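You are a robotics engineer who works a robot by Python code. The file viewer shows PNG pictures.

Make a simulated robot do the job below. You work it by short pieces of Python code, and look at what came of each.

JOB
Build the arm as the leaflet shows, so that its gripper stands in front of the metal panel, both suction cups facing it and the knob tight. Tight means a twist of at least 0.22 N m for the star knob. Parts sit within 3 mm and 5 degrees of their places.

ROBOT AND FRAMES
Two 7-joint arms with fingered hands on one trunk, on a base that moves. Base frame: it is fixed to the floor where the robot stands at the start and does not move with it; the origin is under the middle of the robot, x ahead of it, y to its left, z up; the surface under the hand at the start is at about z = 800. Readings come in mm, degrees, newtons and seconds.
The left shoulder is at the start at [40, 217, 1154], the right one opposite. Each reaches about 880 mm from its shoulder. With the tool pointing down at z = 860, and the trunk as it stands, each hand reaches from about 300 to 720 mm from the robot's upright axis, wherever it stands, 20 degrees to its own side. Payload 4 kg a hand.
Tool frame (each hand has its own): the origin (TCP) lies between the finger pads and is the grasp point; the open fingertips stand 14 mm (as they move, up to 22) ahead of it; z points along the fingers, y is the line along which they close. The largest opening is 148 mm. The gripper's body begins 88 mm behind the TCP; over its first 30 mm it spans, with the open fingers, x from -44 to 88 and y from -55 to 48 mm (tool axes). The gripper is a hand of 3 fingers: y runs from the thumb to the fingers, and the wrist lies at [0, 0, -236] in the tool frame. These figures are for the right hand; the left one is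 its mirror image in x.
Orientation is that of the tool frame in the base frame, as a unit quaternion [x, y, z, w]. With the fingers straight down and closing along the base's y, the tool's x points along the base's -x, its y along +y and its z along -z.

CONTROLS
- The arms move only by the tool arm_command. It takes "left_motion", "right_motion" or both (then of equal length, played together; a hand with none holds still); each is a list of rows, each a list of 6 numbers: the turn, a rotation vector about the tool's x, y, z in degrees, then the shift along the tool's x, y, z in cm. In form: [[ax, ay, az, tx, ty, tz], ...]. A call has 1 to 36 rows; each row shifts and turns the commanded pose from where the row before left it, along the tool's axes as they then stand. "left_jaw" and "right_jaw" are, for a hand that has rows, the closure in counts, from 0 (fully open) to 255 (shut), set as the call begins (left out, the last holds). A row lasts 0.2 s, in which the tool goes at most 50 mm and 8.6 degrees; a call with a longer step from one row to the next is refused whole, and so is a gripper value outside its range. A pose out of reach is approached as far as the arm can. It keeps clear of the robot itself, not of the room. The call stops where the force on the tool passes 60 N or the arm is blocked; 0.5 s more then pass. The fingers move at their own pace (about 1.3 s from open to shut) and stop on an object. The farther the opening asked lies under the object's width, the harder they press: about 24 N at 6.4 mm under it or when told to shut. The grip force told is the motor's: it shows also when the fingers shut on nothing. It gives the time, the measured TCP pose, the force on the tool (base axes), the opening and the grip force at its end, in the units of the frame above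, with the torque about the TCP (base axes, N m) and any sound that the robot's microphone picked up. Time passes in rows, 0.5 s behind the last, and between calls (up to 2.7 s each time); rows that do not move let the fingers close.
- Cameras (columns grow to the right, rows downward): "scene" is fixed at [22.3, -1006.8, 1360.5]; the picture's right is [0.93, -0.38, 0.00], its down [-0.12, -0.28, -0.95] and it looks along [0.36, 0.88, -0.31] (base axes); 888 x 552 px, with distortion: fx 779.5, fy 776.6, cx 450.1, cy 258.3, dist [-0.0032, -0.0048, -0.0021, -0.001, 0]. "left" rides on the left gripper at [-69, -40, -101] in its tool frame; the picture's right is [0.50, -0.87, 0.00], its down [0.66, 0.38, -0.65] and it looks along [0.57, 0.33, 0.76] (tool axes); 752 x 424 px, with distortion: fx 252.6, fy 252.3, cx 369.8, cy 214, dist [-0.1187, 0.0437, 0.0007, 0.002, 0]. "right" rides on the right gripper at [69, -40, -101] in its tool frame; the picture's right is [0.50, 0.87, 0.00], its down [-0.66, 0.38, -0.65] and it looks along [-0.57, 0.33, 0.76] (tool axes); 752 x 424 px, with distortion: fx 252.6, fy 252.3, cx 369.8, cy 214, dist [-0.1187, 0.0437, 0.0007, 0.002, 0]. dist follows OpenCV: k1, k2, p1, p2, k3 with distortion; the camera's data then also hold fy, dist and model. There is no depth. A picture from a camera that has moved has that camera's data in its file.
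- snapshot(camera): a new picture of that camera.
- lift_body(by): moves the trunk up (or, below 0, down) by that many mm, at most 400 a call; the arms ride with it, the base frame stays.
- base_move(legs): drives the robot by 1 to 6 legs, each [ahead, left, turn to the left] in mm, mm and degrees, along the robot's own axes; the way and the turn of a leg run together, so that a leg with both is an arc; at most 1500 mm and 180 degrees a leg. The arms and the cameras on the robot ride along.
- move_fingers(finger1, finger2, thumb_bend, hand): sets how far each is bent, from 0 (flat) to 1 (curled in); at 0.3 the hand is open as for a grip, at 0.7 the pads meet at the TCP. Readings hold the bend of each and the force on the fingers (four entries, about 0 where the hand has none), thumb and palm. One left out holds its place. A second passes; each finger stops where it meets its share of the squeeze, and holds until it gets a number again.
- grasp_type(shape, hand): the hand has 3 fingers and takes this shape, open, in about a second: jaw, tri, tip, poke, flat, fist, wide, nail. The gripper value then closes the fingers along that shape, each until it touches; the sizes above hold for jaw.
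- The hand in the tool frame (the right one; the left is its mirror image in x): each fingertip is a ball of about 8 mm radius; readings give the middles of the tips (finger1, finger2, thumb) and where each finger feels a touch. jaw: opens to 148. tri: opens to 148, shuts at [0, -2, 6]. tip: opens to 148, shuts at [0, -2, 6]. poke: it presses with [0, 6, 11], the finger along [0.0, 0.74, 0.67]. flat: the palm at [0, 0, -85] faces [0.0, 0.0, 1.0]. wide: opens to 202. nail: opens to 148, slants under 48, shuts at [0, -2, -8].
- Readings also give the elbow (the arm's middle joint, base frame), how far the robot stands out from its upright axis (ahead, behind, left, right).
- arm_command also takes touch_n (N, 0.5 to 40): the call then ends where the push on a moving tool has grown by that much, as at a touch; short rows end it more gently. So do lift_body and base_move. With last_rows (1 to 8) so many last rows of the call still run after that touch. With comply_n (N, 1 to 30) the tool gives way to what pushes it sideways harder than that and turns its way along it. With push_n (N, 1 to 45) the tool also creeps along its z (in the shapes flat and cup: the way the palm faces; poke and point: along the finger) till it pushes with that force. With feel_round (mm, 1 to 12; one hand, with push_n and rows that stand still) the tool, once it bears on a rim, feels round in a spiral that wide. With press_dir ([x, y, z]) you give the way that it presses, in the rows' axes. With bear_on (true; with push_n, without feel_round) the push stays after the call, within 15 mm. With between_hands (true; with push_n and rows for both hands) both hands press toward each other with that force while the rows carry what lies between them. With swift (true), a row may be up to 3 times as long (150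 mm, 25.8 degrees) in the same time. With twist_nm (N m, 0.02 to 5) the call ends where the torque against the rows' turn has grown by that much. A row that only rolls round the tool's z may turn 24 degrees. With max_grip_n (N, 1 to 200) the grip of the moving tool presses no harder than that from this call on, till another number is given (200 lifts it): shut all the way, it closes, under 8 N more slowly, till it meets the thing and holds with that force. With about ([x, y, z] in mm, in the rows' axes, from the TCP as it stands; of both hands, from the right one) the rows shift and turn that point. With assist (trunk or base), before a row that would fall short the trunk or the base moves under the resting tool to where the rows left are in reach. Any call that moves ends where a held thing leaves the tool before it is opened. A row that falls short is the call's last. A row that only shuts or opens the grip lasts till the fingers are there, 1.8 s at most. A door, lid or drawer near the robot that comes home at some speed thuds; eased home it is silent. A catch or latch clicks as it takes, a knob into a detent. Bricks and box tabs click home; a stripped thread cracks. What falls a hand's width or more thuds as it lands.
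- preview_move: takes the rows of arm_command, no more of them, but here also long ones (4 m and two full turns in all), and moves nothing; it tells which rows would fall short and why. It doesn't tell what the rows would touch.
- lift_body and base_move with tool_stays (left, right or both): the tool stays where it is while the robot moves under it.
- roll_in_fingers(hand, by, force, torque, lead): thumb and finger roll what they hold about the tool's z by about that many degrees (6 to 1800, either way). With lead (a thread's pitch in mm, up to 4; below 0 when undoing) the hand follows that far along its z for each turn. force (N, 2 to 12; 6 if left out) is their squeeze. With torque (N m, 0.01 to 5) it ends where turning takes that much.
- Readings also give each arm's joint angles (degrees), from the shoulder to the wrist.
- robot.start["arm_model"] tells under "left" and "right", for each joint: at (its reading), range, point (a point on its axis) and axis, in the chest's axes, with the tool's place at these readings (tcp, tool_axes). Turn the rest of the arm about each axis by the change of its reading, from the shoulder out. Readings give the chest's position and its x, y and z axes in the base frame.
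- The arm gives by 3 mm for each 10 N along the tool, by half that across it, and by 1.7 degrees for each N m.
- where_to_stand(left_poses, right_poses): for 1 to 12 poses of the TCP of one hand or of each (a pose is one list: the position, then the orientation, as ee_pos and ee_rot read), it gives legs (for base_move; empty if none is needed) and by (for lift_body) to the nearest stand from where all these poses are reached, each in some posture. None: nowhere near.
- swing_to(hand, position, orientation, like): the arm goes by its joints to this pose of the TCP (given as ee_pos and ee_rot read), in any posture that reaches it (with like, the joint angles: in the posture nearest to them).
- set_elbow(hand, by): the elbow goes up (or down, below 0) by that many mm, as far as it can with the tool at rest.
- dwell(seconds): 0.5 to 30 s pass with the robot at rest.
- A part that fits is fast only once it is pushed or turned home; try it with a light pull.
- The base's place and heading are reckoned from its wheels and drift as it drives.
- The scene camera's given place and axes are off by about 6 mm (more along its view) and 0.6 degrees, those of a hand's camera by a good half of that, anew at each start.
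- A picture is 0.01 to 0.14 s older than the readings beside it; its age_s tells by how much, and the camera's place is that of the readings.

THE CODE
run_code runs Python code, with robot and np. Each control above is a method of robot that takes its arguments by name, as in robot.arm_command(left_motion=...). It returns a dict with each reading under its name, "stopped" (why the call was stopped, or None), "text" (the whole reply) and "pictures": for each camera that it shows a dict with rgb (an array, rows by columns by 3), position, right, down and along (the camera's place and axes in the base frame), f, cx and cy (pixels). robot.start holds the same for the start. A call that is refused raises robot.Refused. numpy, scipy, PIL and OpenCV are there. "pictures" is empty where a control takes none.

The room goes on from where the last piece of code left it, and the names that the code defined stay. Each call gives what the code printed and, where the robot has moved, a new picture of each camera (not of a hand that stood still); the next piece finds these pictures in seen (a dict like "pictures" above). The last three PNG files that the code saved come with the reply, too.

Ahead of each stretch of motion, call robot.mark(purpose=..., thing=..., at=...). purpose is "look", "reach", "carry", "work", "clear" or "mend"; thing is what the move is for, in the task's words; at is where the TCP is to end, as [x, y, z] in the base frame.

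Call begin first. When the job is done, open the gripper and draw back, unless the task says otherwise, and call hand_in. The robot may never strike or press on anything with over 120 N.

Request:
begin()

```text
The code runs in /workdir/runs/start0.
t: 0.0
left_ee_pos: [368.1, 261.7, 1137.5]
left_ee_rot: [0.0, 1.0, 0.0, 0.0]
left_force: [0.2, 0.0, 0.1]
left_ft_torque: [0.0, 0.02, 0.01]
left_finger_gap: 147.8
left_finger_force: 0.0
left_shape: jaw
left_bend: [0.3, 0.3, 0.3]
left_finger forces: [0.0, 0.1, 0.0, 0.0, 0.0, 0.1]
left_fingertips: [[-71.1, 40.8, 6.1], [70.5, 41.3, 6.4], [0.6, -81.7, 5.9]]
left_joint angles: [123.4, 54.1, -88.7, 116.9, -108.5, 133.6, -72.1]
left_elbow: [239.6, 494.4, 1284.7]
right_ee_pos: [439.4, -104.6, 1189.2]
right_ee_rot: [0.0, 1.0, 0.0, 0.0]
right_force: [0.7, 0.2, -0.8]
right_ft_torque: [0.0, 0.02, 0.02]
right_finger_gap: 147.8
right_finger_force: 0.1
right_shape: jaw
right_bend: [0.3, 0.3, 0.3]
right_finger forces: [0.0, 0.1, 0.0, 0.1, 0.0, 0.1]
right_fingertips: [[71.3, 40.7, 5.8], [-70.7, 40.6, 5.9], [0.2, -82.4, 5.9]]
right_joint angles: [122.2, 25.7, -85.9, 92.1, -109.2, 134.1, 112.2]
right_elbow: [330.8, -345.9, 1338.6]
trunk travel left (down, up): [-325.0, 181.0]
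robot x, y, heading: [-0.7, 3.2, 0.1]
stands out: [523.0, 276.0, 561.0, 413.0]
chest position: [4.4, 0.8, 1153.7]
chest axes: [[1.0, 0.0, -0.0041], [0.0, 1.0, -0.0008], [0.0041, 0.0008, 1.0]]
at 0 s; pictures: scene, right, left
```

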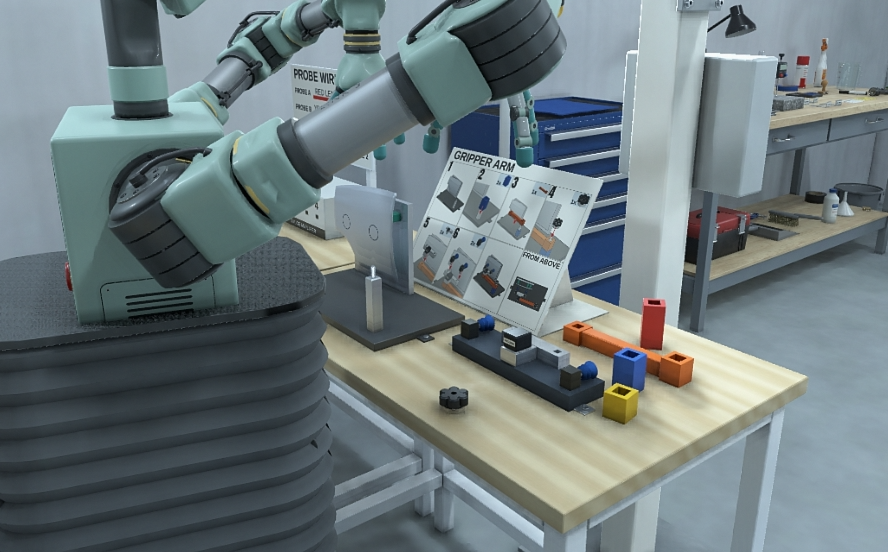

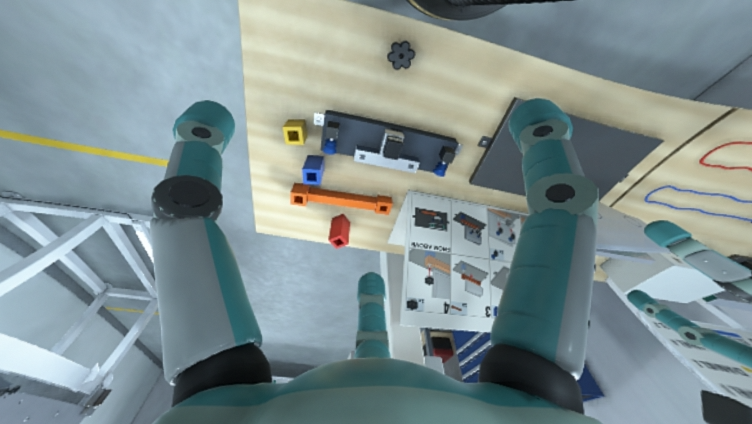

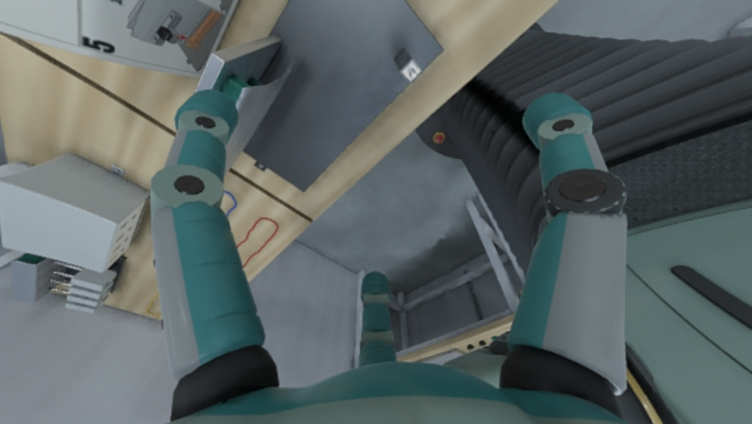

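```python
import cv2, os
from PIL import Image
print(os.getcwd())
P=robot.start['pictures']
for k,v in P.items():
    print(k,{kk:vv for kk,vv in v.items() if kk!='rgb'})
print(robot.start.keys())
print(robot.start['arm_model'])
def crop(img,x0,y0,x1,y1,s,name):
    c=img[y0:y1,x0:x1]
    c=cv2.resize(c,None,fx=s,fy=s,interpolation=cv2.INTER_CUBIC)
    Image.fromarray(c).save(name)
crop(P['scene']['rgb'],400,135,620,345,5,'a.png')
crop(P['scene']['rgb'],420,280,720,440,4,'b.png')
crop(P['right']['rgb'][::-1,::-1],220,80,490,400,4,'c.png')
```

```text
/workdir/runs/start0
scene {'position': array([   22.3, -1006.8,  1360.5]), 'right': array([ 0.9259, -0.3778,  0.    ]), 'down': array([-0.1159, -0.284 , -0.9518]), 'along': array([ 0.3595,  0.8813, -0.3067]), 'f': 779.5, 'cx': 450.1, 'cy': 258.3, 'fy': 776.6, 'dist': array([-0.0032, -0.0048, -0.0021, -0.001 ,  0.    ]), 'model': 'radial', 'age_s': 0.114}
right {'position': array([ 372.7, -142.8, 1292.6]), 'right': array([-5.004e-01,  8.657e-01,  3.000e-04]), 'down': array([0.6562, 0.3791, 0.6524]), 'along': array([ 0.5647,  0.3267, -0.7579]), 'f': 252.6, 'cx': 369.8, 'cy': 214.0, 'fy': 252.3, 'dist': array([-0.1187,  0.0437,  0.0007,  0.002 ,  0.    ]), 'model': 'radial', 'age_s': 0.102}
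left {'position': array([ 438.6,  221.5, 1238.5]), 'right': array([-0.5004, -0.8658, -0.0015]), 'down': array([-0.6562,  0.3781,  0.6531]), 'along': array([-0.5648,  0.3278, -0.7573]), 'f': 252.6, 'cx': 369.8, 'cy': 214.0, 'fy': 252.3, 'dist': array([-0.1187,  0.0437,  0.0007,  0.002 ,  0.    ]), 'model': 'radial', 'age_s': 0.107}
dict_keys(['stopped', 'text', 't', 'left_ee_pos', 'left_ee_rot', 'left_force', 'left_ft_torque', 'left_finger_gap', 'left_finger_force', 'left_shape', 'left_bend', 'left_finger forces', 'left_fingertips', 'left_joint angles', 'left_elbow', 'right_ee_pos', 'right_ee_rot', 'right_force', 'right_ft_torque', 'right_finger_gap', 'right_finger_force', 'right_shape', 'right_bend', 'right_finger forces', 'right_fingertips', 'right_joint angles', 'right_elbow', 'trunk travel left (down, up)', 'robot x, y, heading', 'stands out', 'chest position', 'chest axes', 'pictures', 'arm_model'])
{'left': {'at': [123.43, 54.08, -88.72, 116.88, -108.49, 133.65, -72.09], 'range': [[-66.0, 170.0], [-23.0, 147.0], [-147.0, 147.0], [2.0, 144.0], [-164.0, 164.0], [-164.0, 164.0], [-172.0, 172.0]], 'point': [[35.3, 145.5, 1.1], [35.3, 215.6, 1.1], [88.8, 304.3, 36.8], [233.5, 493.7, 134.2], [288.4, 428.4, 173.2], [358.2, 260.3, 224.0], [358.6, 260.4, 169.0]], 'axis': [[0.0, -1.0, -0.0008], [-0.5543, -0.0007, 0.8323], [-0.4883, -0.8096, -0.3258], [0.5692, -0.0125, -0.8221], [-0.3693, 0.8895, -0.2692], [0.2622, 0.8235, 0.5031], [-0.0076, -0.0011, 1.0]], 'slides': [False, False, False, False, False, False, False], 'tcp': [360.0, 260.6, -11.7], 'tool_axes': [[-1.0, -0.0002, -0.0077], [-0.0002, 1.0, 0.0011], [0.0076, 0.0011, -1.0]]}, 'right': {'at': [122.21, 25.65, -85.86, 92.13, -109.16, 134.1, 112.17], 'range': [[-66.0, 170.0], [-23.0, 147.0], [-147.0, 147.0], [2.0, 144.0],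 [-164.0, 164.0], [-164.0, 164.0], [-172.0, 172.0]], 'point': [[35.3, -147.3, 0.9], [35.3, -217.5, 0.8], [118.7, -265.0, 53.7], [322.9, -348.7, 186.1], [372.6, -279.5, 225.4], [428.7, -106.8, 277.3], [429.1, -106.7, 222.3]], 'axis': [[0.0, -1.0, -0.0008], [0.5365, 0.0007, -0.8439], [0.7607, -0.4333, 0.4832], [-0.5614, -0.0657, 0.8249], [0.2972, 0.9143, 0.2751], [-0.3235, 0.8028, -0.5008], [0.0062, 0.0017, -1.0]], 'slides': [False, False, False, False, False, False, False], 'tcp': [430.2, -106.3, 41.7], 'tool_axes': [[-1.0, 0.0002, -0.0062], [0.0002, 1.0, 0.0017], [0.0062, 0.0017, -1.0]]}}
at 0 s; pictures: a.png, b.png, c.png
```

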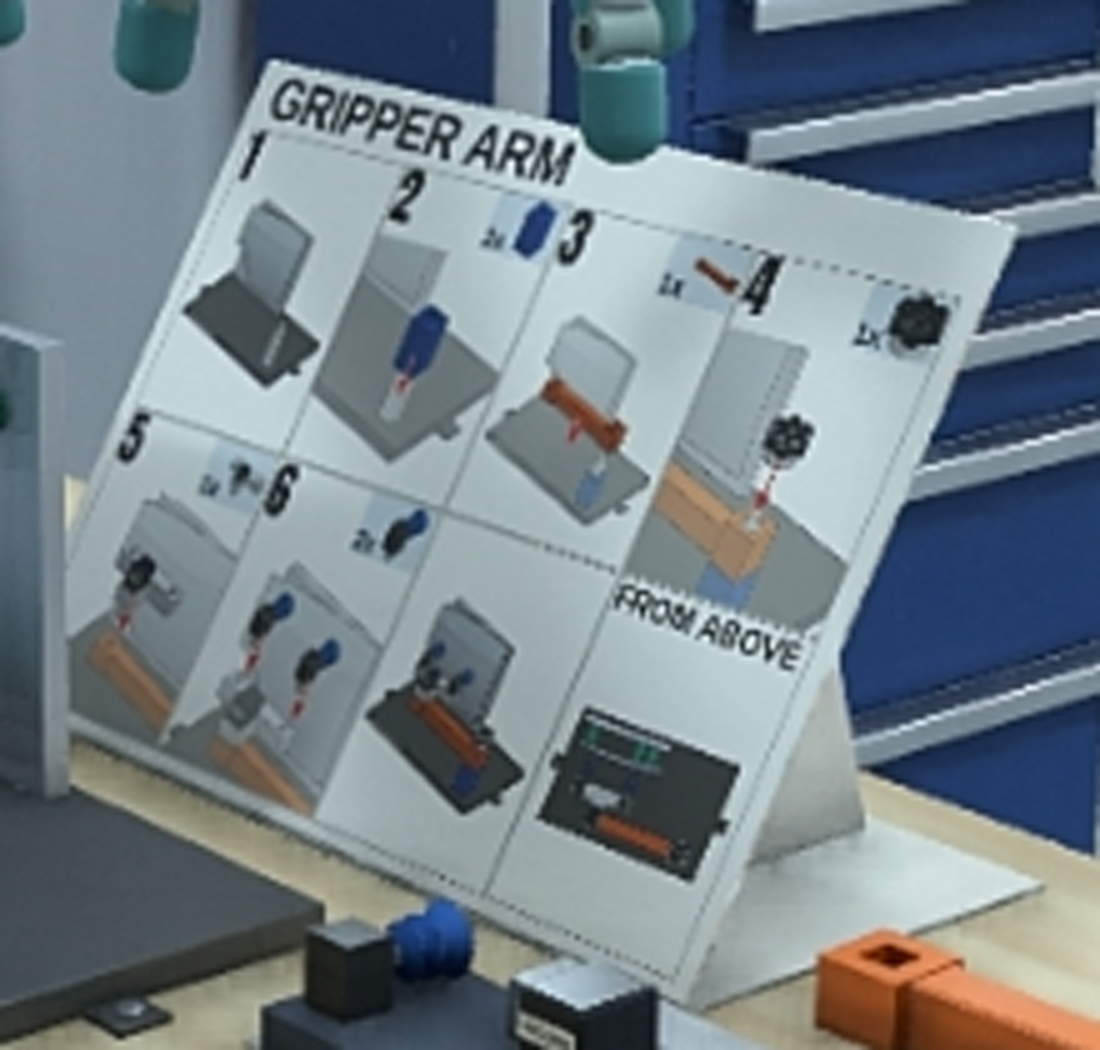

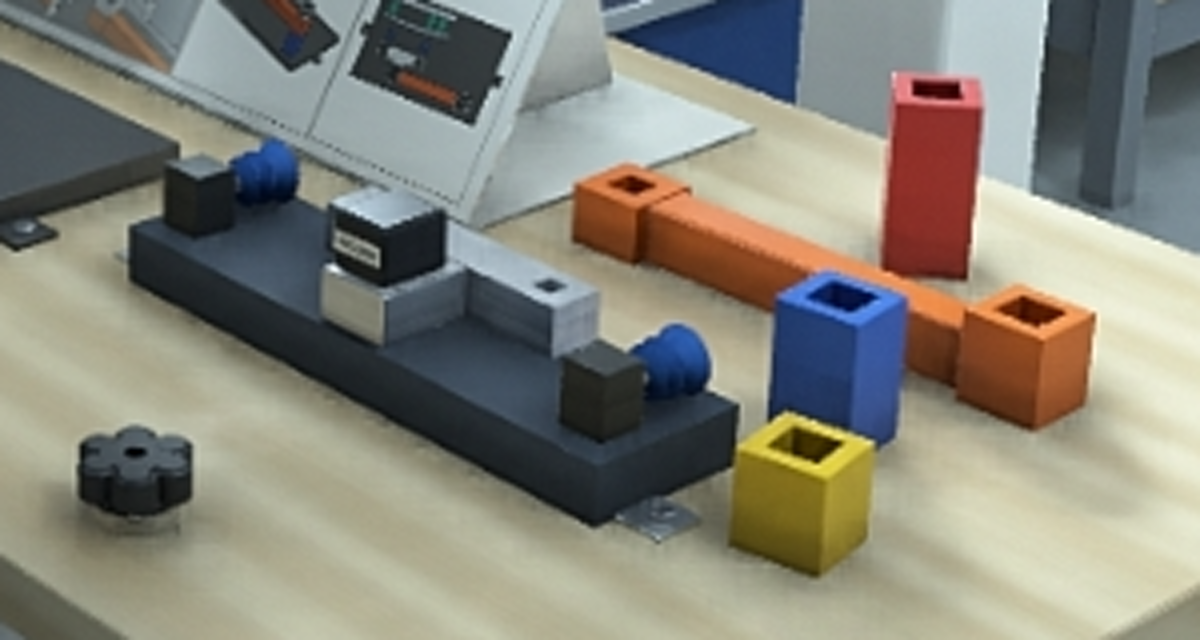

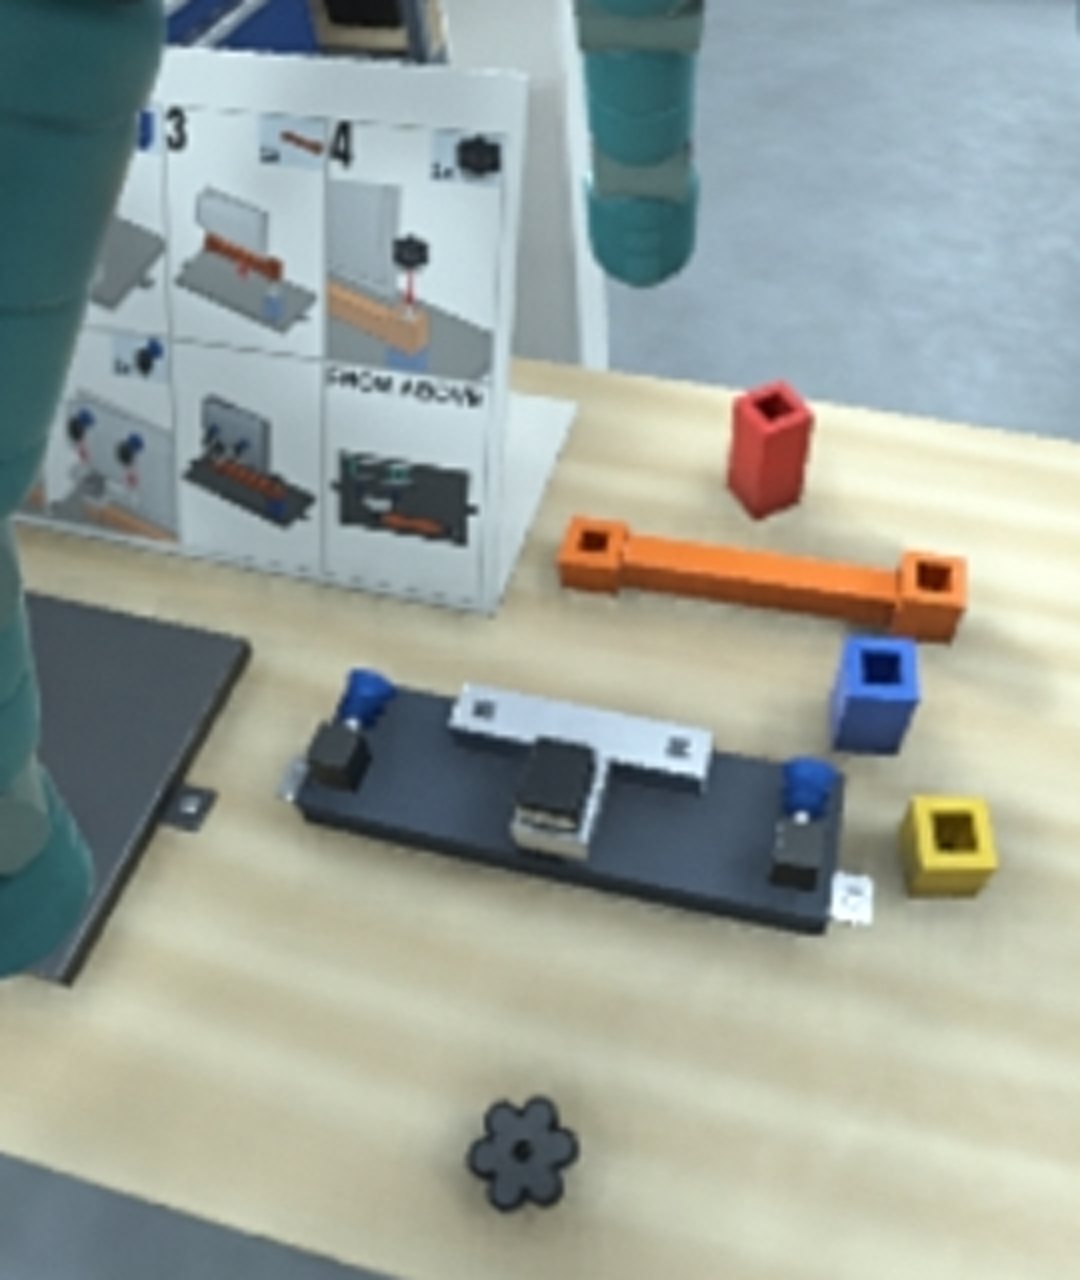

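```python
from scipy.spatial.transform import Rotation as Rot
def avg(cam,n=8):
    ims=[]
    for i in range(n):
        r=robot.snapshot(camera=cam)
        p=r['pictures'][cam]
        ims.append(p['rgb'].astype(np.float32))
    p=dict(p); p['rgb']=np.clip(np.mean(ims,0)+0.5,0,255).astype(np.uint8)
    p['std']=float(np.std(ims,0).mean())
    return p
S0=avg('scene',12); R0=avg('right',12); L0=avg('left',12)
print(S0['std'],R0['std'],L0['std'])
def Kd(p):
    return np.array([[p['f'],0,p['cx']],[0,p.get('fy',p['f']),p['cy']],[0,0,1.]]),np.array(p['dist'],float)
def Rm(p):
    M=np.array([p['right'],p['down'],p['along']],float)
    u,s,vt=np.linalg.svd(M); return u@vt
def proj(p,X):
    X=np.atleast_2d(np.array(X,float)); K,d=Kd(p)
    c=(X-p['position'])@Rm(p).T
    uv,_=cv2.projectPoints(c.reshape(-1,1,3),np.zeros(3),np.zeros(3),K,d)
    return uv.reshape(-1,2)
def ray(p,uv):
    K,d=Kd(p); uv=np.array(uv,float).reshape(-1,1,2)
    n=cv2.undistortPointsIter(uv,K,d,None,None,(cv2.TERM_CRITERIA_COUNT|cv2.TERM_CRITERIA_EPS,100,1e-9)).reshape(-1,2)
    v=np.c_[n,np.ones(len(n))]@Rm(p)
    return v/np.linalg.norm(v,axis=1,keepdims=True)
def onz(p,uv,z):
    v=ray(p,uv); t=(z-p['position'][2])/v[:,2]
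    return p['position']+v*t[:,None]
def tri(obs):
    A=np.zeros((3,3));b=np.zeros(3)
    for p,uv in obs:
        v=ray(p,uv)[0];M=np.eye(3)-np.outer(v,v);A+=M;b+=M@p['position']
    X=np.linalg.solve(A,b)
    return X,[np.round(proj(p,X)[0]-np.array(uv),1) for p,uv in obs]
def zoom(p,x0,y0,x1,y1,s,name,step=10,pts=None,gamma=1.0):
    img=p['rgb'] if isinstance(p,dict) else p
    c=img[y0:y1,x0:x1]
    if gamma!=1: c=(255*(c/255.)**gamma).astype(np.uint8)
    c=cv2.resize(c,None,fx=s,fy=s,interpolation=cv2.INTER_CUBIC).copy()
    if step:
        for x in range((x0//step+1)*step,x1,step):
            X=int((x-x0+0.5)*s); cv2.line(c,(X,0),(X,8),(255,0,0),1); cv2.putText(c,str(x),(X-12,20),0,0.38,(255,0,0),1)
        for y in range((y0//step+1)*step,y1,step):
            Y=int((y-y0+0.5)*s); cv2.line(c,(0,Y),(8,Y),(255,0,0),1); cv2.putText(c,str(y),(10,Y+4),0,0.38,(255,0,0),1)
    if pts is not None:
        for u,v in pts:
            cv2.circle(c,(int(round((u-x0+0.5)*s)),int(round((v-y0+0.5)*s))),2,(255,0,255),-1)
    Image.fromarray(c).save(name)
src=np.float32([[454.3,147],[603,180.5],[538,335],[392,268]])
src=np.float32([[454.3,147],[603,180.5],[538,335],[405.5,272]])
H=cv2.getPerspectiveTransform(src,np.float32([[20,20],[1480,20],[1480,1100],[20,1100]]))
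Image.fromarray(cv2.warpPerspective(S0['rgb'],H,(1500,1120),flags=cv2.INTER_LANCZOS4)).save('a.png')
zoom(S0,300,170,480,360,6,'b.png')
zoom(L0,170,0,470,200,4,'c.png',step=20)
```

```text
0.7162966132164001 5.671843528747559 4.8707804679870605
at 0 s; pictures: a.png, b.png, c.png
```

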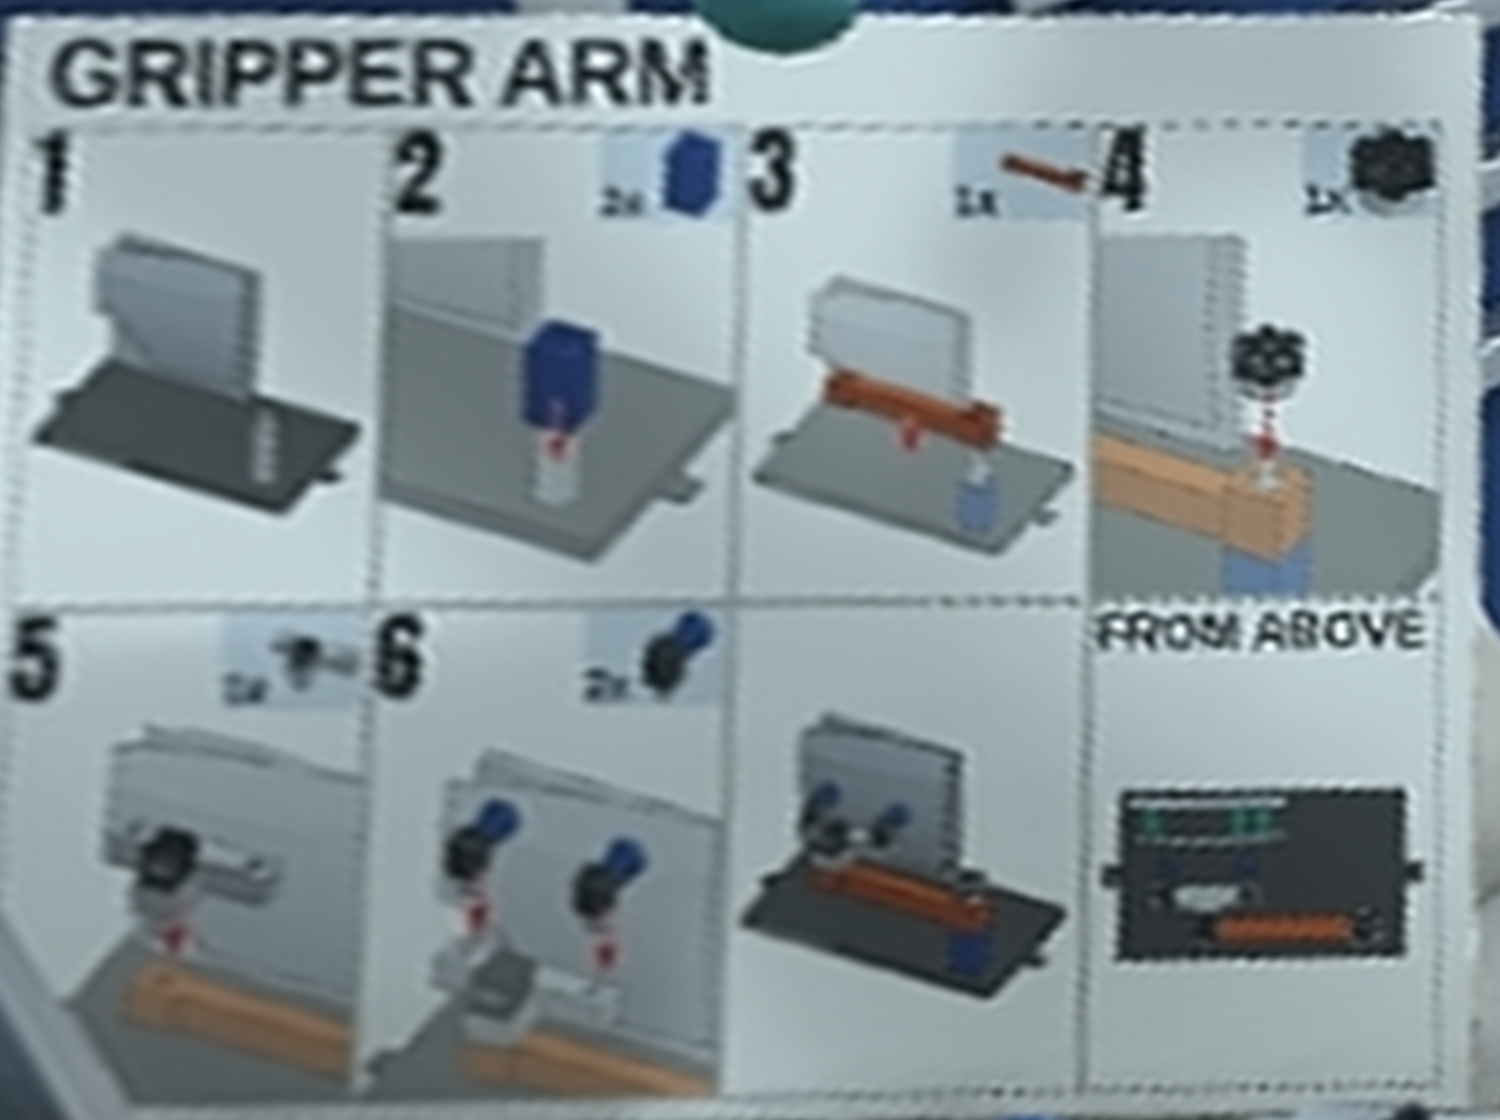

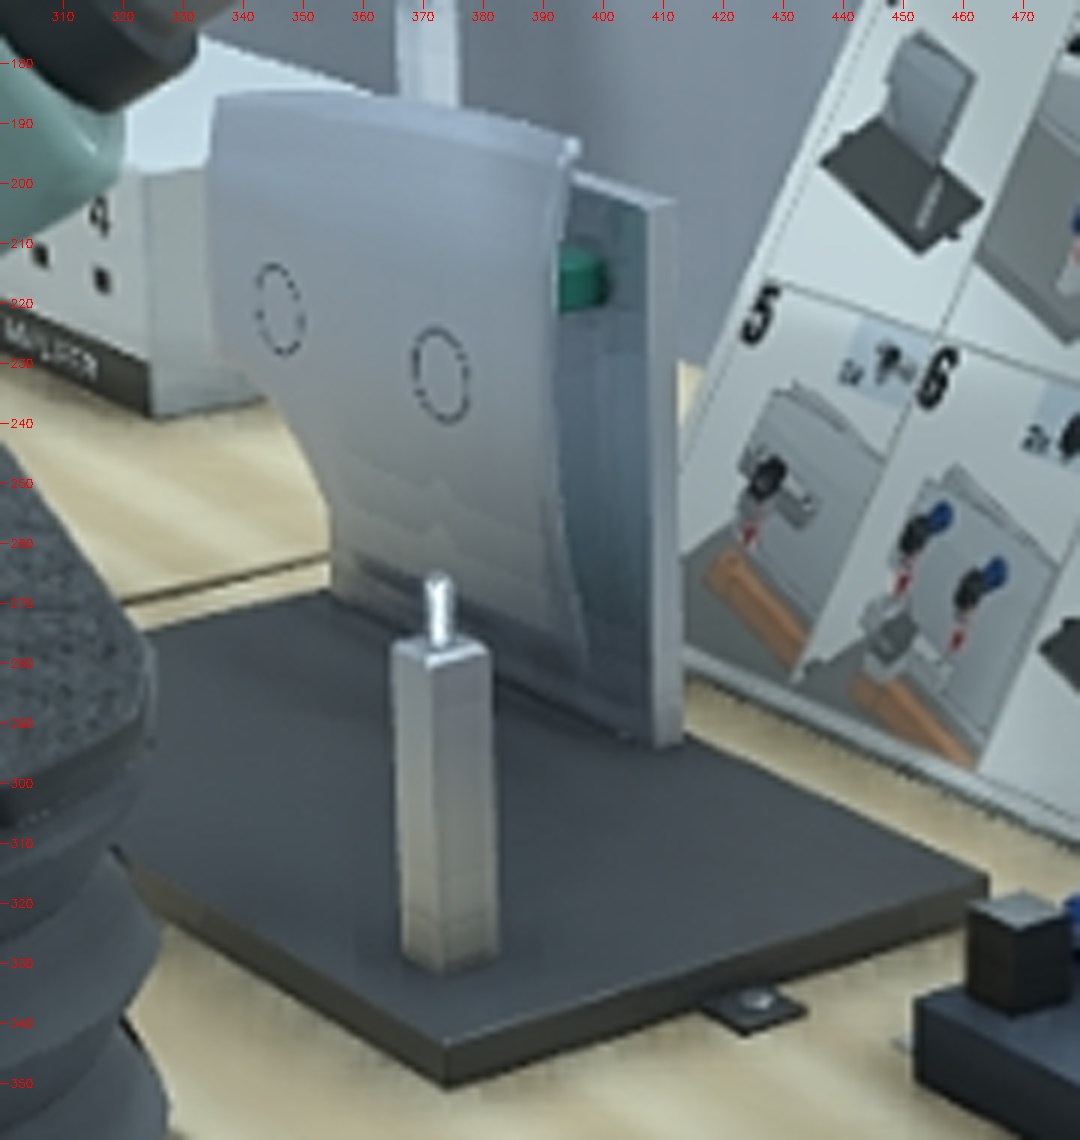

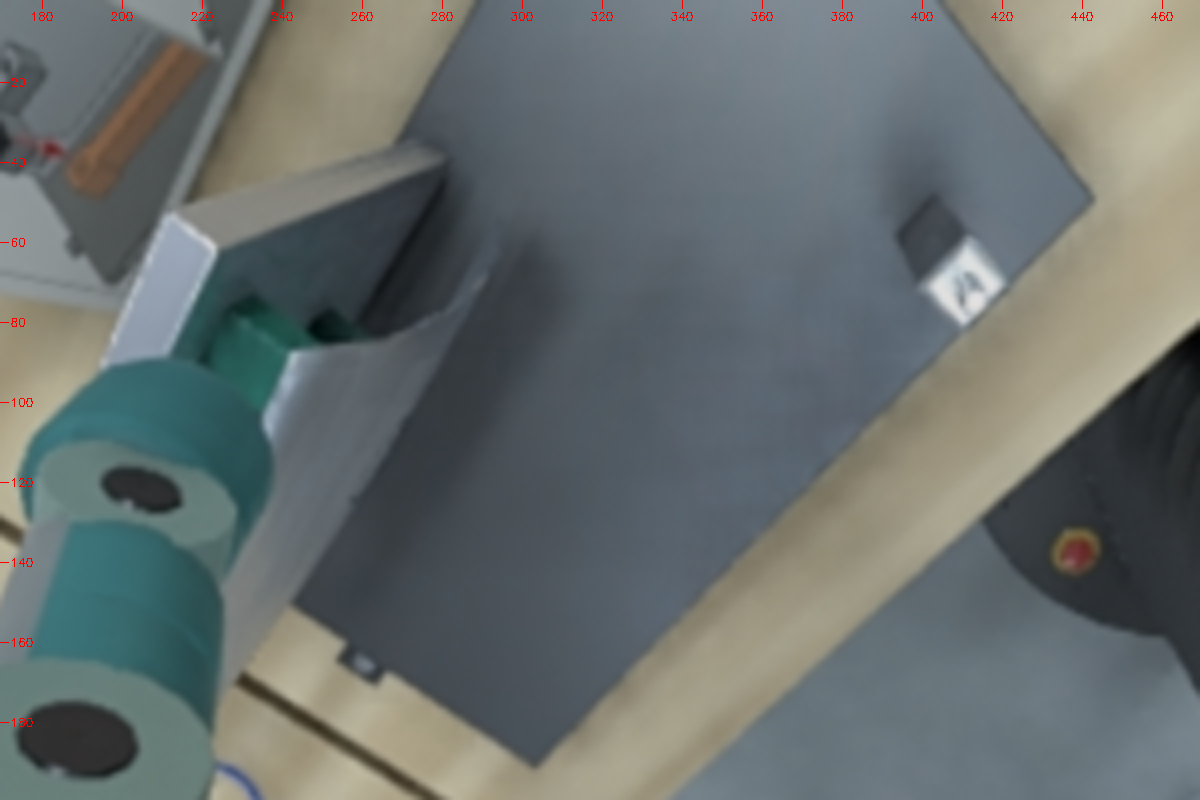

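```python
zoom(S0,555,285,705,430,7,'a.png')
zoom(R0,275,100,405,255,7,'b.png')
zoom(S0,430,305,610,420,7,'c.png')
```

```text
at 0 s; pictures: a.png, b.png, c.png
```

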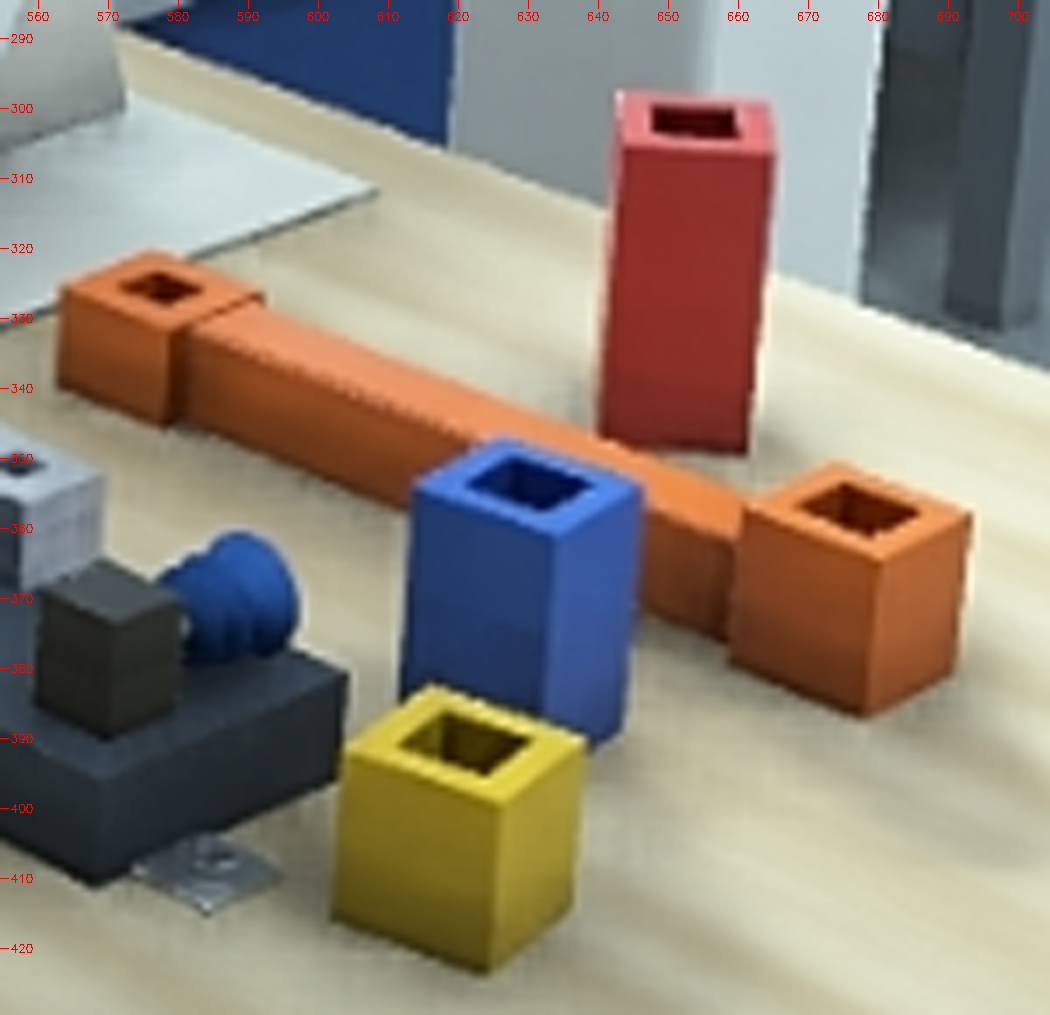

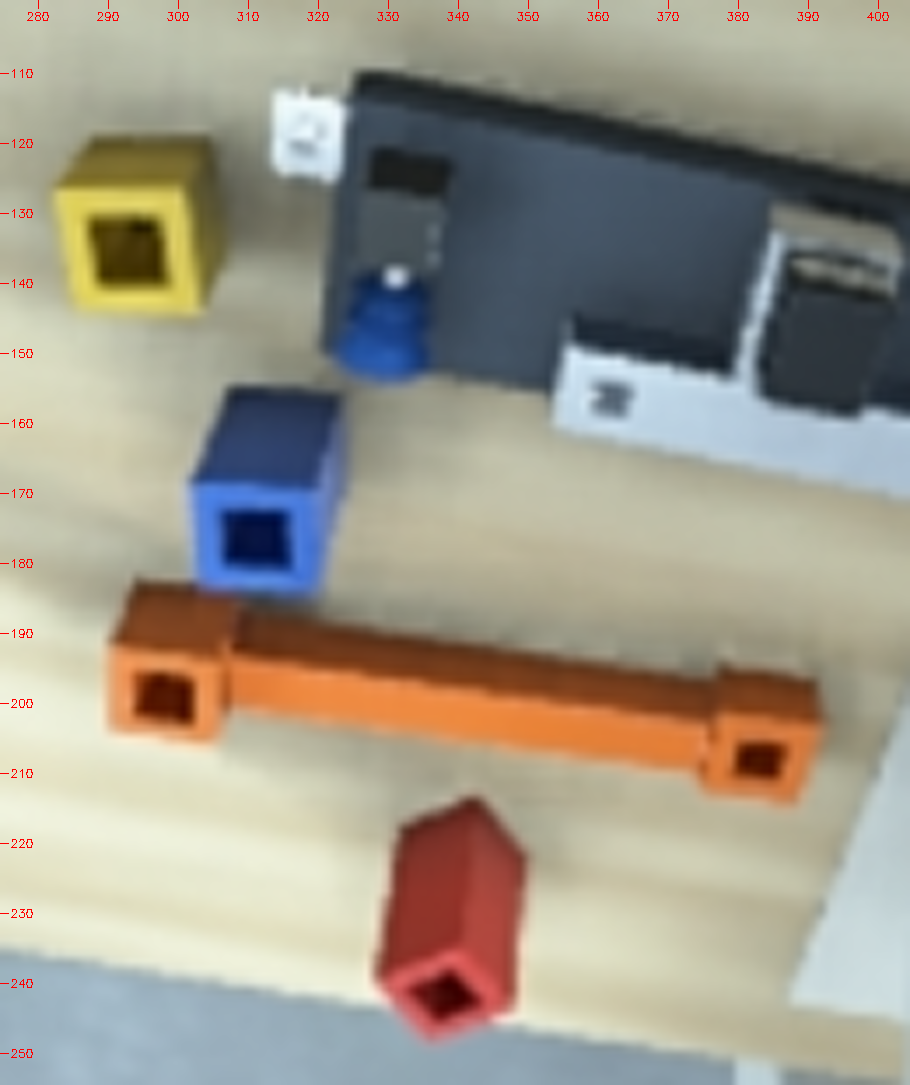

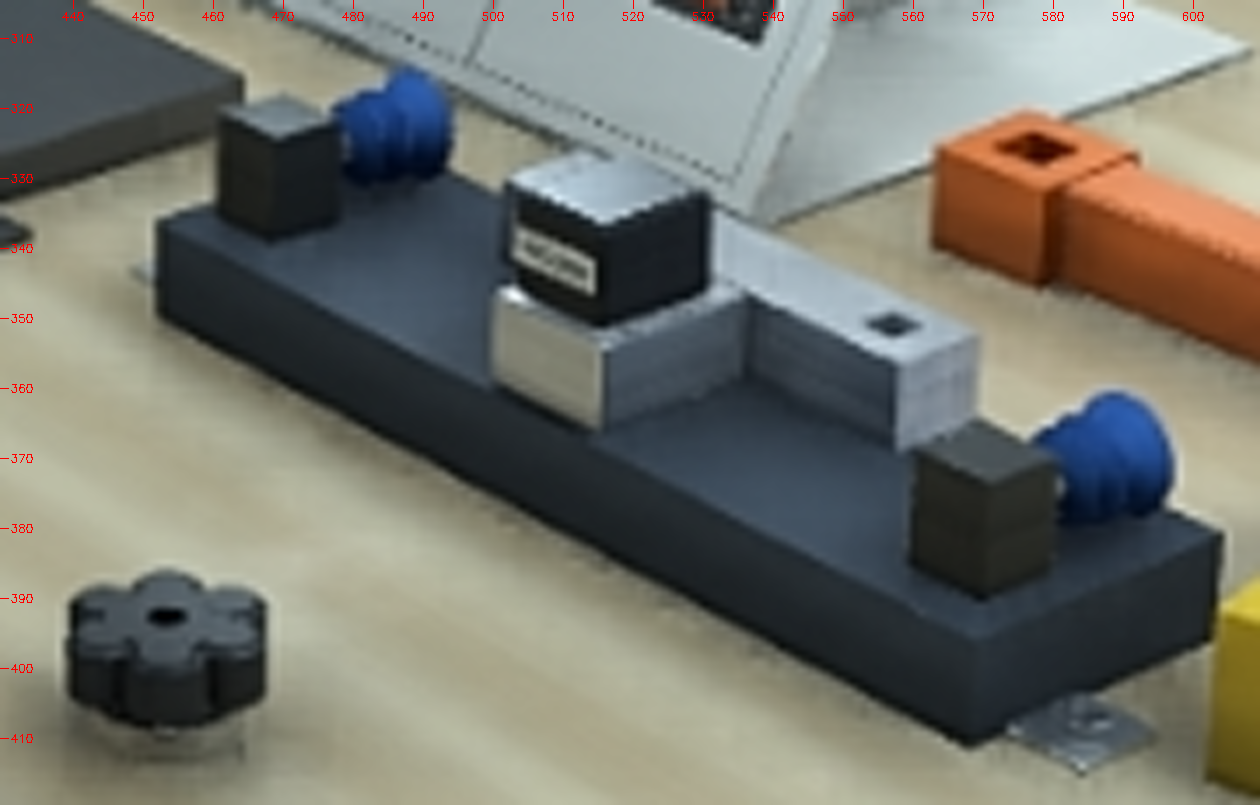

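```python
np.set_printoptions(precision=1,suppress=True,linewidth=160)
def Z(x0,y0,s): return lambda X,Y:(X/s+x0-0.5,Y/s+y0-0.5)
sa=Z(555,285,7); rb=Z(275,100,7); sc=Z(430,305,7); sb=Z(300,170,6); lc=Z(170,0,4)
C={
'y--':(sa(497,801),rb(55,187)),'y-+':(sa(342,745),rb(185,187)),'y++':(sa(436,685),rb(207,312)),'y+-':(sa(587,738),rb(76,311)),
'yb--':(sa(487,975),rb(92,138)),'yb-+':(sa(332,915),rb(213,138)),
'b--':(sa(556,536),rb(190,483)),'b-+':(sa(413,486),rb(314,483)),'b++':(sa(503,436),rb(323,594)),'b+-':(sa(643,483),rb(197,590)),
'bh':(sa(528,485),rb(257,539)),
'o--':(sa(878,558),rb(108,645)),'o-+':(sa(745,505),rb(222,652)),'o++':(sa(838,463),rb(220,742)),'o+-':(sa(973,514),rb(110,730)),
'oh':(sa(858,509),rb(165,698)),'ob--':(sa(866,717),rb(137,580)),
's--':(sa(171,331),rb(712,710)),'s-+':(sa(61,288),rb(824,718)),'s++':(sa(153,251),rb(800,803)),'s+-':(sa(265,294),rb(700,793)),'sh':(sa(162,288),rb(760,760)),
'rh':(sa(695,122),rb(443,995)),
'hh':(sc(893,324),rb(611,399)),
'tray--b':(sc(970,748),rb(357,72)),
}
for k,(a,b) in C.items():
    print(k,*tri([(S0,a),(R0,b)]))
print('post tip',tri([(S0,sb(438,576)),(L0,lc(975,305))]))
print('plate corner',tri([(S0,sb(447,1043)),(L0,lc(1093,199))]))
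print('panel top', tri([(S0,sb(652,210)),(L0,lc(217,249))]), tri([(S0,sb(678,202)),(L0,lc(172,213))]))
print('panel bottom', tri([(S0,sb(654,745)),(L0,lc(448,160))]))
zoom(R0,360,20,520,200,6,'a.png')
zoom(L0,380,35,440,95,16,'b.png',step=5)
zoom(S0,350,255,400,340,12,'c.png',step=5)
```

```text
y-- [ 610.6 -198.9  838.9] [array([-3.4,  1.6]), array([-1.9,  2. ])]
y-+ [ 593.8 -168.   839.7] [array([-3.7,  1.5]), array([-2.1,  2.2])]
y++ [ 627.4 -149.9  837.5] [array([-4.3,  2. ]), array([-2.4,  2.5])]
y+- [ 643.5 -182.3  838. ] [array([-3.5,  1.8]), array([-1.9,  2.1])]
yb-- [ 611.5 -198.8  799.5] [array([-3.4,  1.4]), array([-1.8,  1.9])]
yb-+ [ 594.3 -168.1  801. ] [array([-3.5,  1.3]), array([-1.9,  1.9])]
b-- [ 667.5 -134.3  857.7] [array([-3.4,  1.9]), array([-1.9,  2.1])]
b-+ [ 650.6 -103.6  858.8] [array([-4.1,  2. ]), array([-2.3,  2.5])]
b++ [686.  -85.9 856.9] [array([-3.9,  2.2]), array([-2.2,  2.5])]
b+- [ 701.  -119.3  857.7] [array([-3. ,  1.8]), array([-1.6,  1.9])]
bh [ 676.4 -110.4  857.5] [array([-3.6,  2. ]), array([-2. ,  2.3])]
o-- [ 751.7 -136.1  837.3] [array([-3.3,  2.2]), array([-1.7,  2.1])]
o-+ [ 738.7 -103.2  837. ] [array([-4.5,  2.8]), array([-2.4,  2.8])]
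o++ [775.1 -89.9 835.3] [array([-4. ,  2.7]), array([-2. ,  2.5])]
o+- [ 786.8 -124.2  836. ] [array([-3.3,  2.4]), array([-1.7,  2.1])]
oh [ 764.3 -112.5  836.3] [array([-3.5,  2.3]), array([-1.8,  2.2])]
ob-- [ 752.8 -135.7  798.1] [array([-3.5,  2.2]), array([-1.7,  2. ])]
s-- [683.5  48.5 829.7] [array([-3.8,  1.6]), array([-2.2,  2.1])]
s-+ [669.7  81.9 829.9] [array([-5. ,  1.8]), array([-2.9,  2.7])]
s++ [705.8  96.6 828.4] [array([-4.4,  1.9]), array([-2.5,  2.4])]
s+- [720.1  65.2 826.5] [array([-4.1,  1.9]), array([-2.2,  2.3])]
sh [695.4  74.  828.9] [array([-4.2,  1.8]), array([-2.4,  2.4])]
rh [807.7  13.5 876.8] [array([-3.6,  2.7]), array([-1.9,  2.5])]
hh [589.5 -41.  849.3] [array([-4. ,  1.3]), array([-2.4,  2.3])]
tray--b [ 556.2 -139.5  801.4] [array([-2.9,  0.9]), array([-1.7,  1.6])]
post tip (array([370.4, 209. , 943.5]), [array([-3. , -0.6]), array([-0.5, -5.2])])
plate corner (array([352.7, 152.8, 824.6]), [array([-2.8, -0.3]), array([-0.2, -3.7])])
panel top (array([ 479.1,  339.7, 1009.4]), [array([-3.9, -0.1]), array([-4.4, -9.7])]) (array([ 488.5,  342.1, 1010.3]), [array([-3.9,  0. ]), array([ -5. , -10.3])])
panel bottom (array([479.4, 342.6, 829.7]), [array([-2.9,  0. ]), array([-1.5, -4.5])])
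at 0 s; pictures: a.png, b.png, c.png
```

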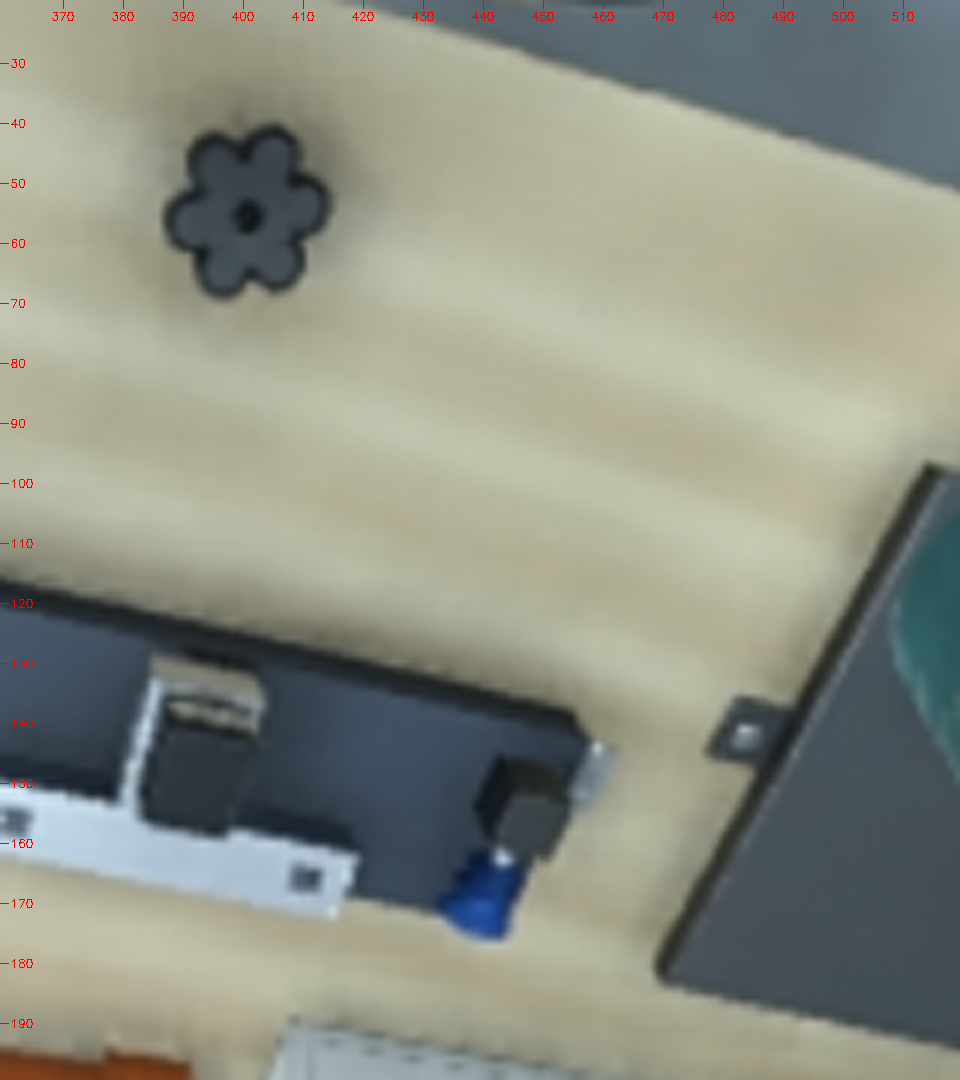

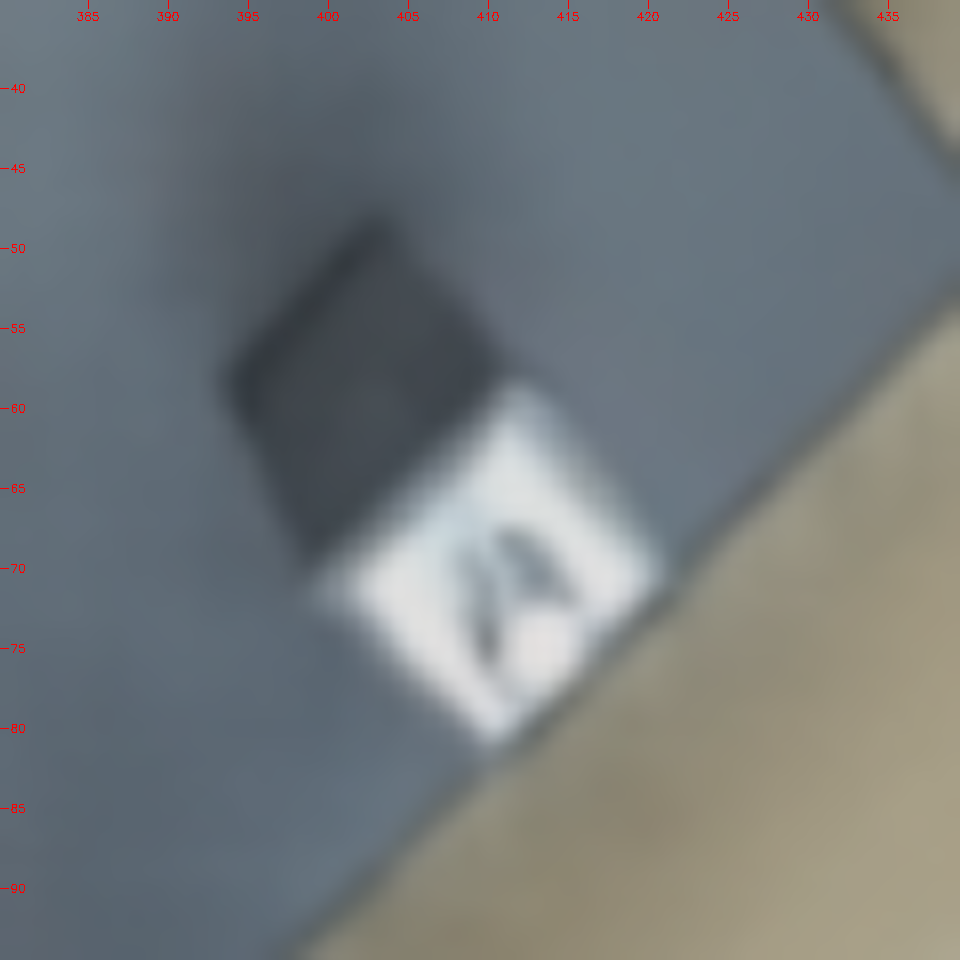

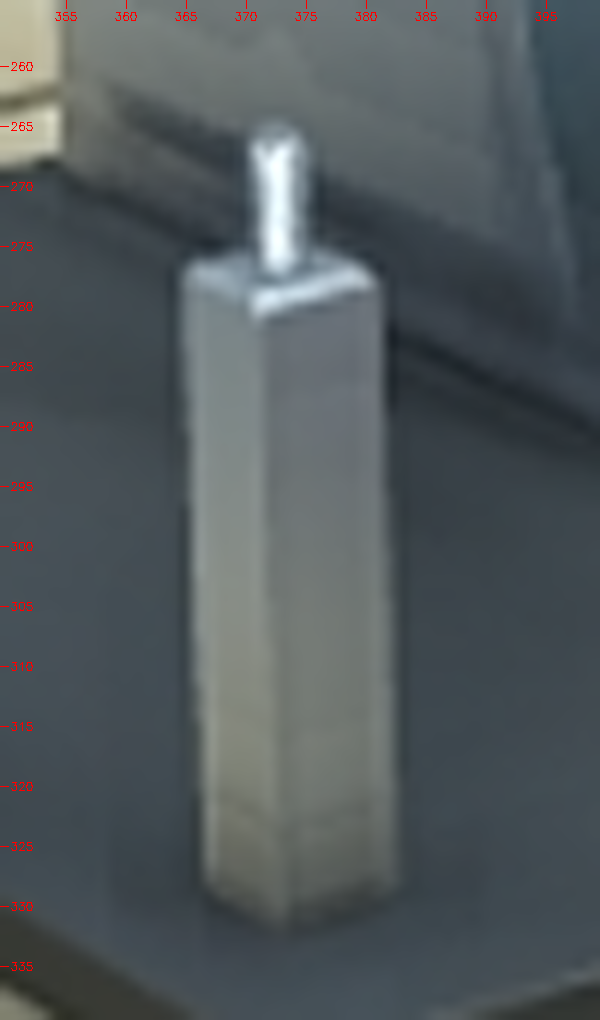

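```python
from scipy.optimize import least_squares
ra=Z(360,20,6); lb=Z(380,35,16); sp=Z(350,255,12)
pts={k:[('S',a),('R',b)] for k,(a,b) in C.items()}
pts['knob']=[('S',sc(166,615)),('R',ra(247,216))]
pts['screw']=[('S',sb(757,1001)),('R',ra(745,737))]
pts['pl0']=[('S',sb(447,1043)),('R',ra(940,470)),('L',lc(1093,199))]
pts['pl0b']=[('S',sb(449,1088)),('R',ra(929,463))]
pts['pl1']=[('S',sb(989,877)),('R',ra(668,980))]
pts['tip']=[('S',sp(277,132)),('L',lb(538,640))]
pts['pt0']=[('S',sb(652,210)),('L',lc(217,249))]
pts['pt1']=[('S',sb(678,202)),('L',lc(172,213))]
pts['pb0']=[('S',sb(654,745)),('L',lc(448,160))]
pts['pl2']=[('S',sb(325,592)),('L',lc(293,605))]
del pts['pl2']
cams={'S':S0,'R':R0,'L':L0}
def pert(p,d):
    q=dict(p); M=Rot.from_rotvec(np.radians(d[3:])).as_matrix()
    q['position']=p['position']+d[:3]
    A=Rm(p)@M.T
    q['right'],q['down'],q['along']=A
    return q
names=list(pts)
X0=np.array([tri([(cams[c],uv) for c,uv in pts[k]])[0] for k in names])
def res(x):
    cs={c:pert(cams[c],x[6*i:6*i+6]) for i,c in enumerate('SRL')}
    X=x[18:].reshape(-1,3); r=[]
    for k,Xk in zip(names,X):
        for c,uv in pts[k]: r+=list((proj(cs[c],Xk)[0]-uv)/0.5)
    r+=list(x[0:3]/5)+list(x[3:6]/0.4)+list(x[6:9]/2.5)+list(x[9:12]/0.25)+list(x[12:15]/2.5)+list(x[15:18]/0.25)
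    D=dict(zip(names,X))
    zs=np.array([D[k][2] for k in ['yb--','yb-+','ob--','tray--b','pl0b']]); r+=list((zs-zs.mean())/0.7)
    return np.array(r)
s=least_squares(res,np.r_[np.zeros(18),X0.ravel()],loss='soft_l1')
np.set_printoptions(precision=2)
print(s.x[:18].reshape(3,6),np.sqrt(np.mean(s.fun**2)))
np.set_printoptions(precision=1)
D0=dict(zip(names,s.x[18:].reshape(-1,3)))
for k in names: print(k,D0[k])
S1,R1,L1=[pert(cams[c],s.x[6*i:6*i+6]) for i,c in enumerate('SRL')]
zt=D0['yb--'][2]
print('table edge',onz(S1,[(563,515),(330,352),(806,377)],zt),onz(R1,[(520,52),(420,21),(238,0),(255,232)],zt),onz(L1,[(557,0),(460,90),(313,219)],zt))
print('plate',onz(L1,[lc(1093,199),lc(535,768),lc(293,605)],D0['pl0'][2]))
zoom(S0,0,200,450,552,3,'a.png',step=20)
zoom(L0,340,0,752,300,3,'b.png',step=20,gamma=0.6)
```

```text
[[ 2.34  0.77 -0.88 -0.38  0.02  0.69]
 [-1.05 -1.2   0.33 -0.04 -0.01 -0.38]
 [ 0.45  0.95 -0.11  0.12  0.08  0.02]] 0.48706901863712065
y-- [ 604.5 -200.2  837.5]
y-+ [ 588.1 -169.2  837.6]
y++ [ 621.5 -151.2  836. ]
y+- [ 636.9 -183.7  837. ]
yb-- [ 605.5 -200.3  798.2]
yb-+ [ 588.9 -169.2  798.5]
b-- [ 660.3 -136.   856.9]
b-+ [ 644.2 -105.1  857.3]
b++ [678.7 -87.8 856. ]
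b+- [ 692.5 -121.4  857.4]
bh [ 669.1 -112.2  856.6]
o-- [ 742.4 -138.5  838.1]
o-+ [ 731.2 -105.2  837.5]
o++ [765.7 -92.7 836.6]
o+- [ 776.6 -126.9  837.5]
oh [ 754.8 -115.1  837.3]
ob-- [ 744.3 -137.7  798.5]
s-- [677.1  47.5 826.6]
s-+ [664.7  81.9 825.7]
s++ [699.5  95.6 825.2]
s+- [712.9  63.4 824.3]
sh [689.1  73.  825.7]
rh [795.8   8.9 878.3]
hh [584.6 -41.1 845.1]
tray--b [ 550.7 -140.6  798.2]
knob [399.5 -70.4 823. ]
screw [445.6 174.3 802.7]
pl0 [346.  154.5 814.2]
pl0b [346.6 159.1 798.3]
pl1 [534.  214.6 813.2]
tip [363.8 211.5 932.4]
pt0 [474.4 350.4 996.7]
pt1 [484.2 352.7 997.8]
pb0 [474.7 350.5 816.4]
table edge [[ 424.3 -349.6  798.2]
 [ 276.4  181.2  798.2]
 [ 953.8 -183.4  798.2]] [[ 288.7  108.5  798.2]
 [ 342.9  -67.8  798.2]
 [ 458.9 -333.5  798.2]
 [ 961.2 -183.1  798.2]] [[321.8  -7.4 798.2]
 [271.4 147.9 798.2]
 [162.8 538.5 798.2]]
plate [[345.8 154.5 814.2]
 [244.3 496.5 814.2]
 [377.9 536.2 814.2]]
at 0 s; pictures: a.png, b.png
```

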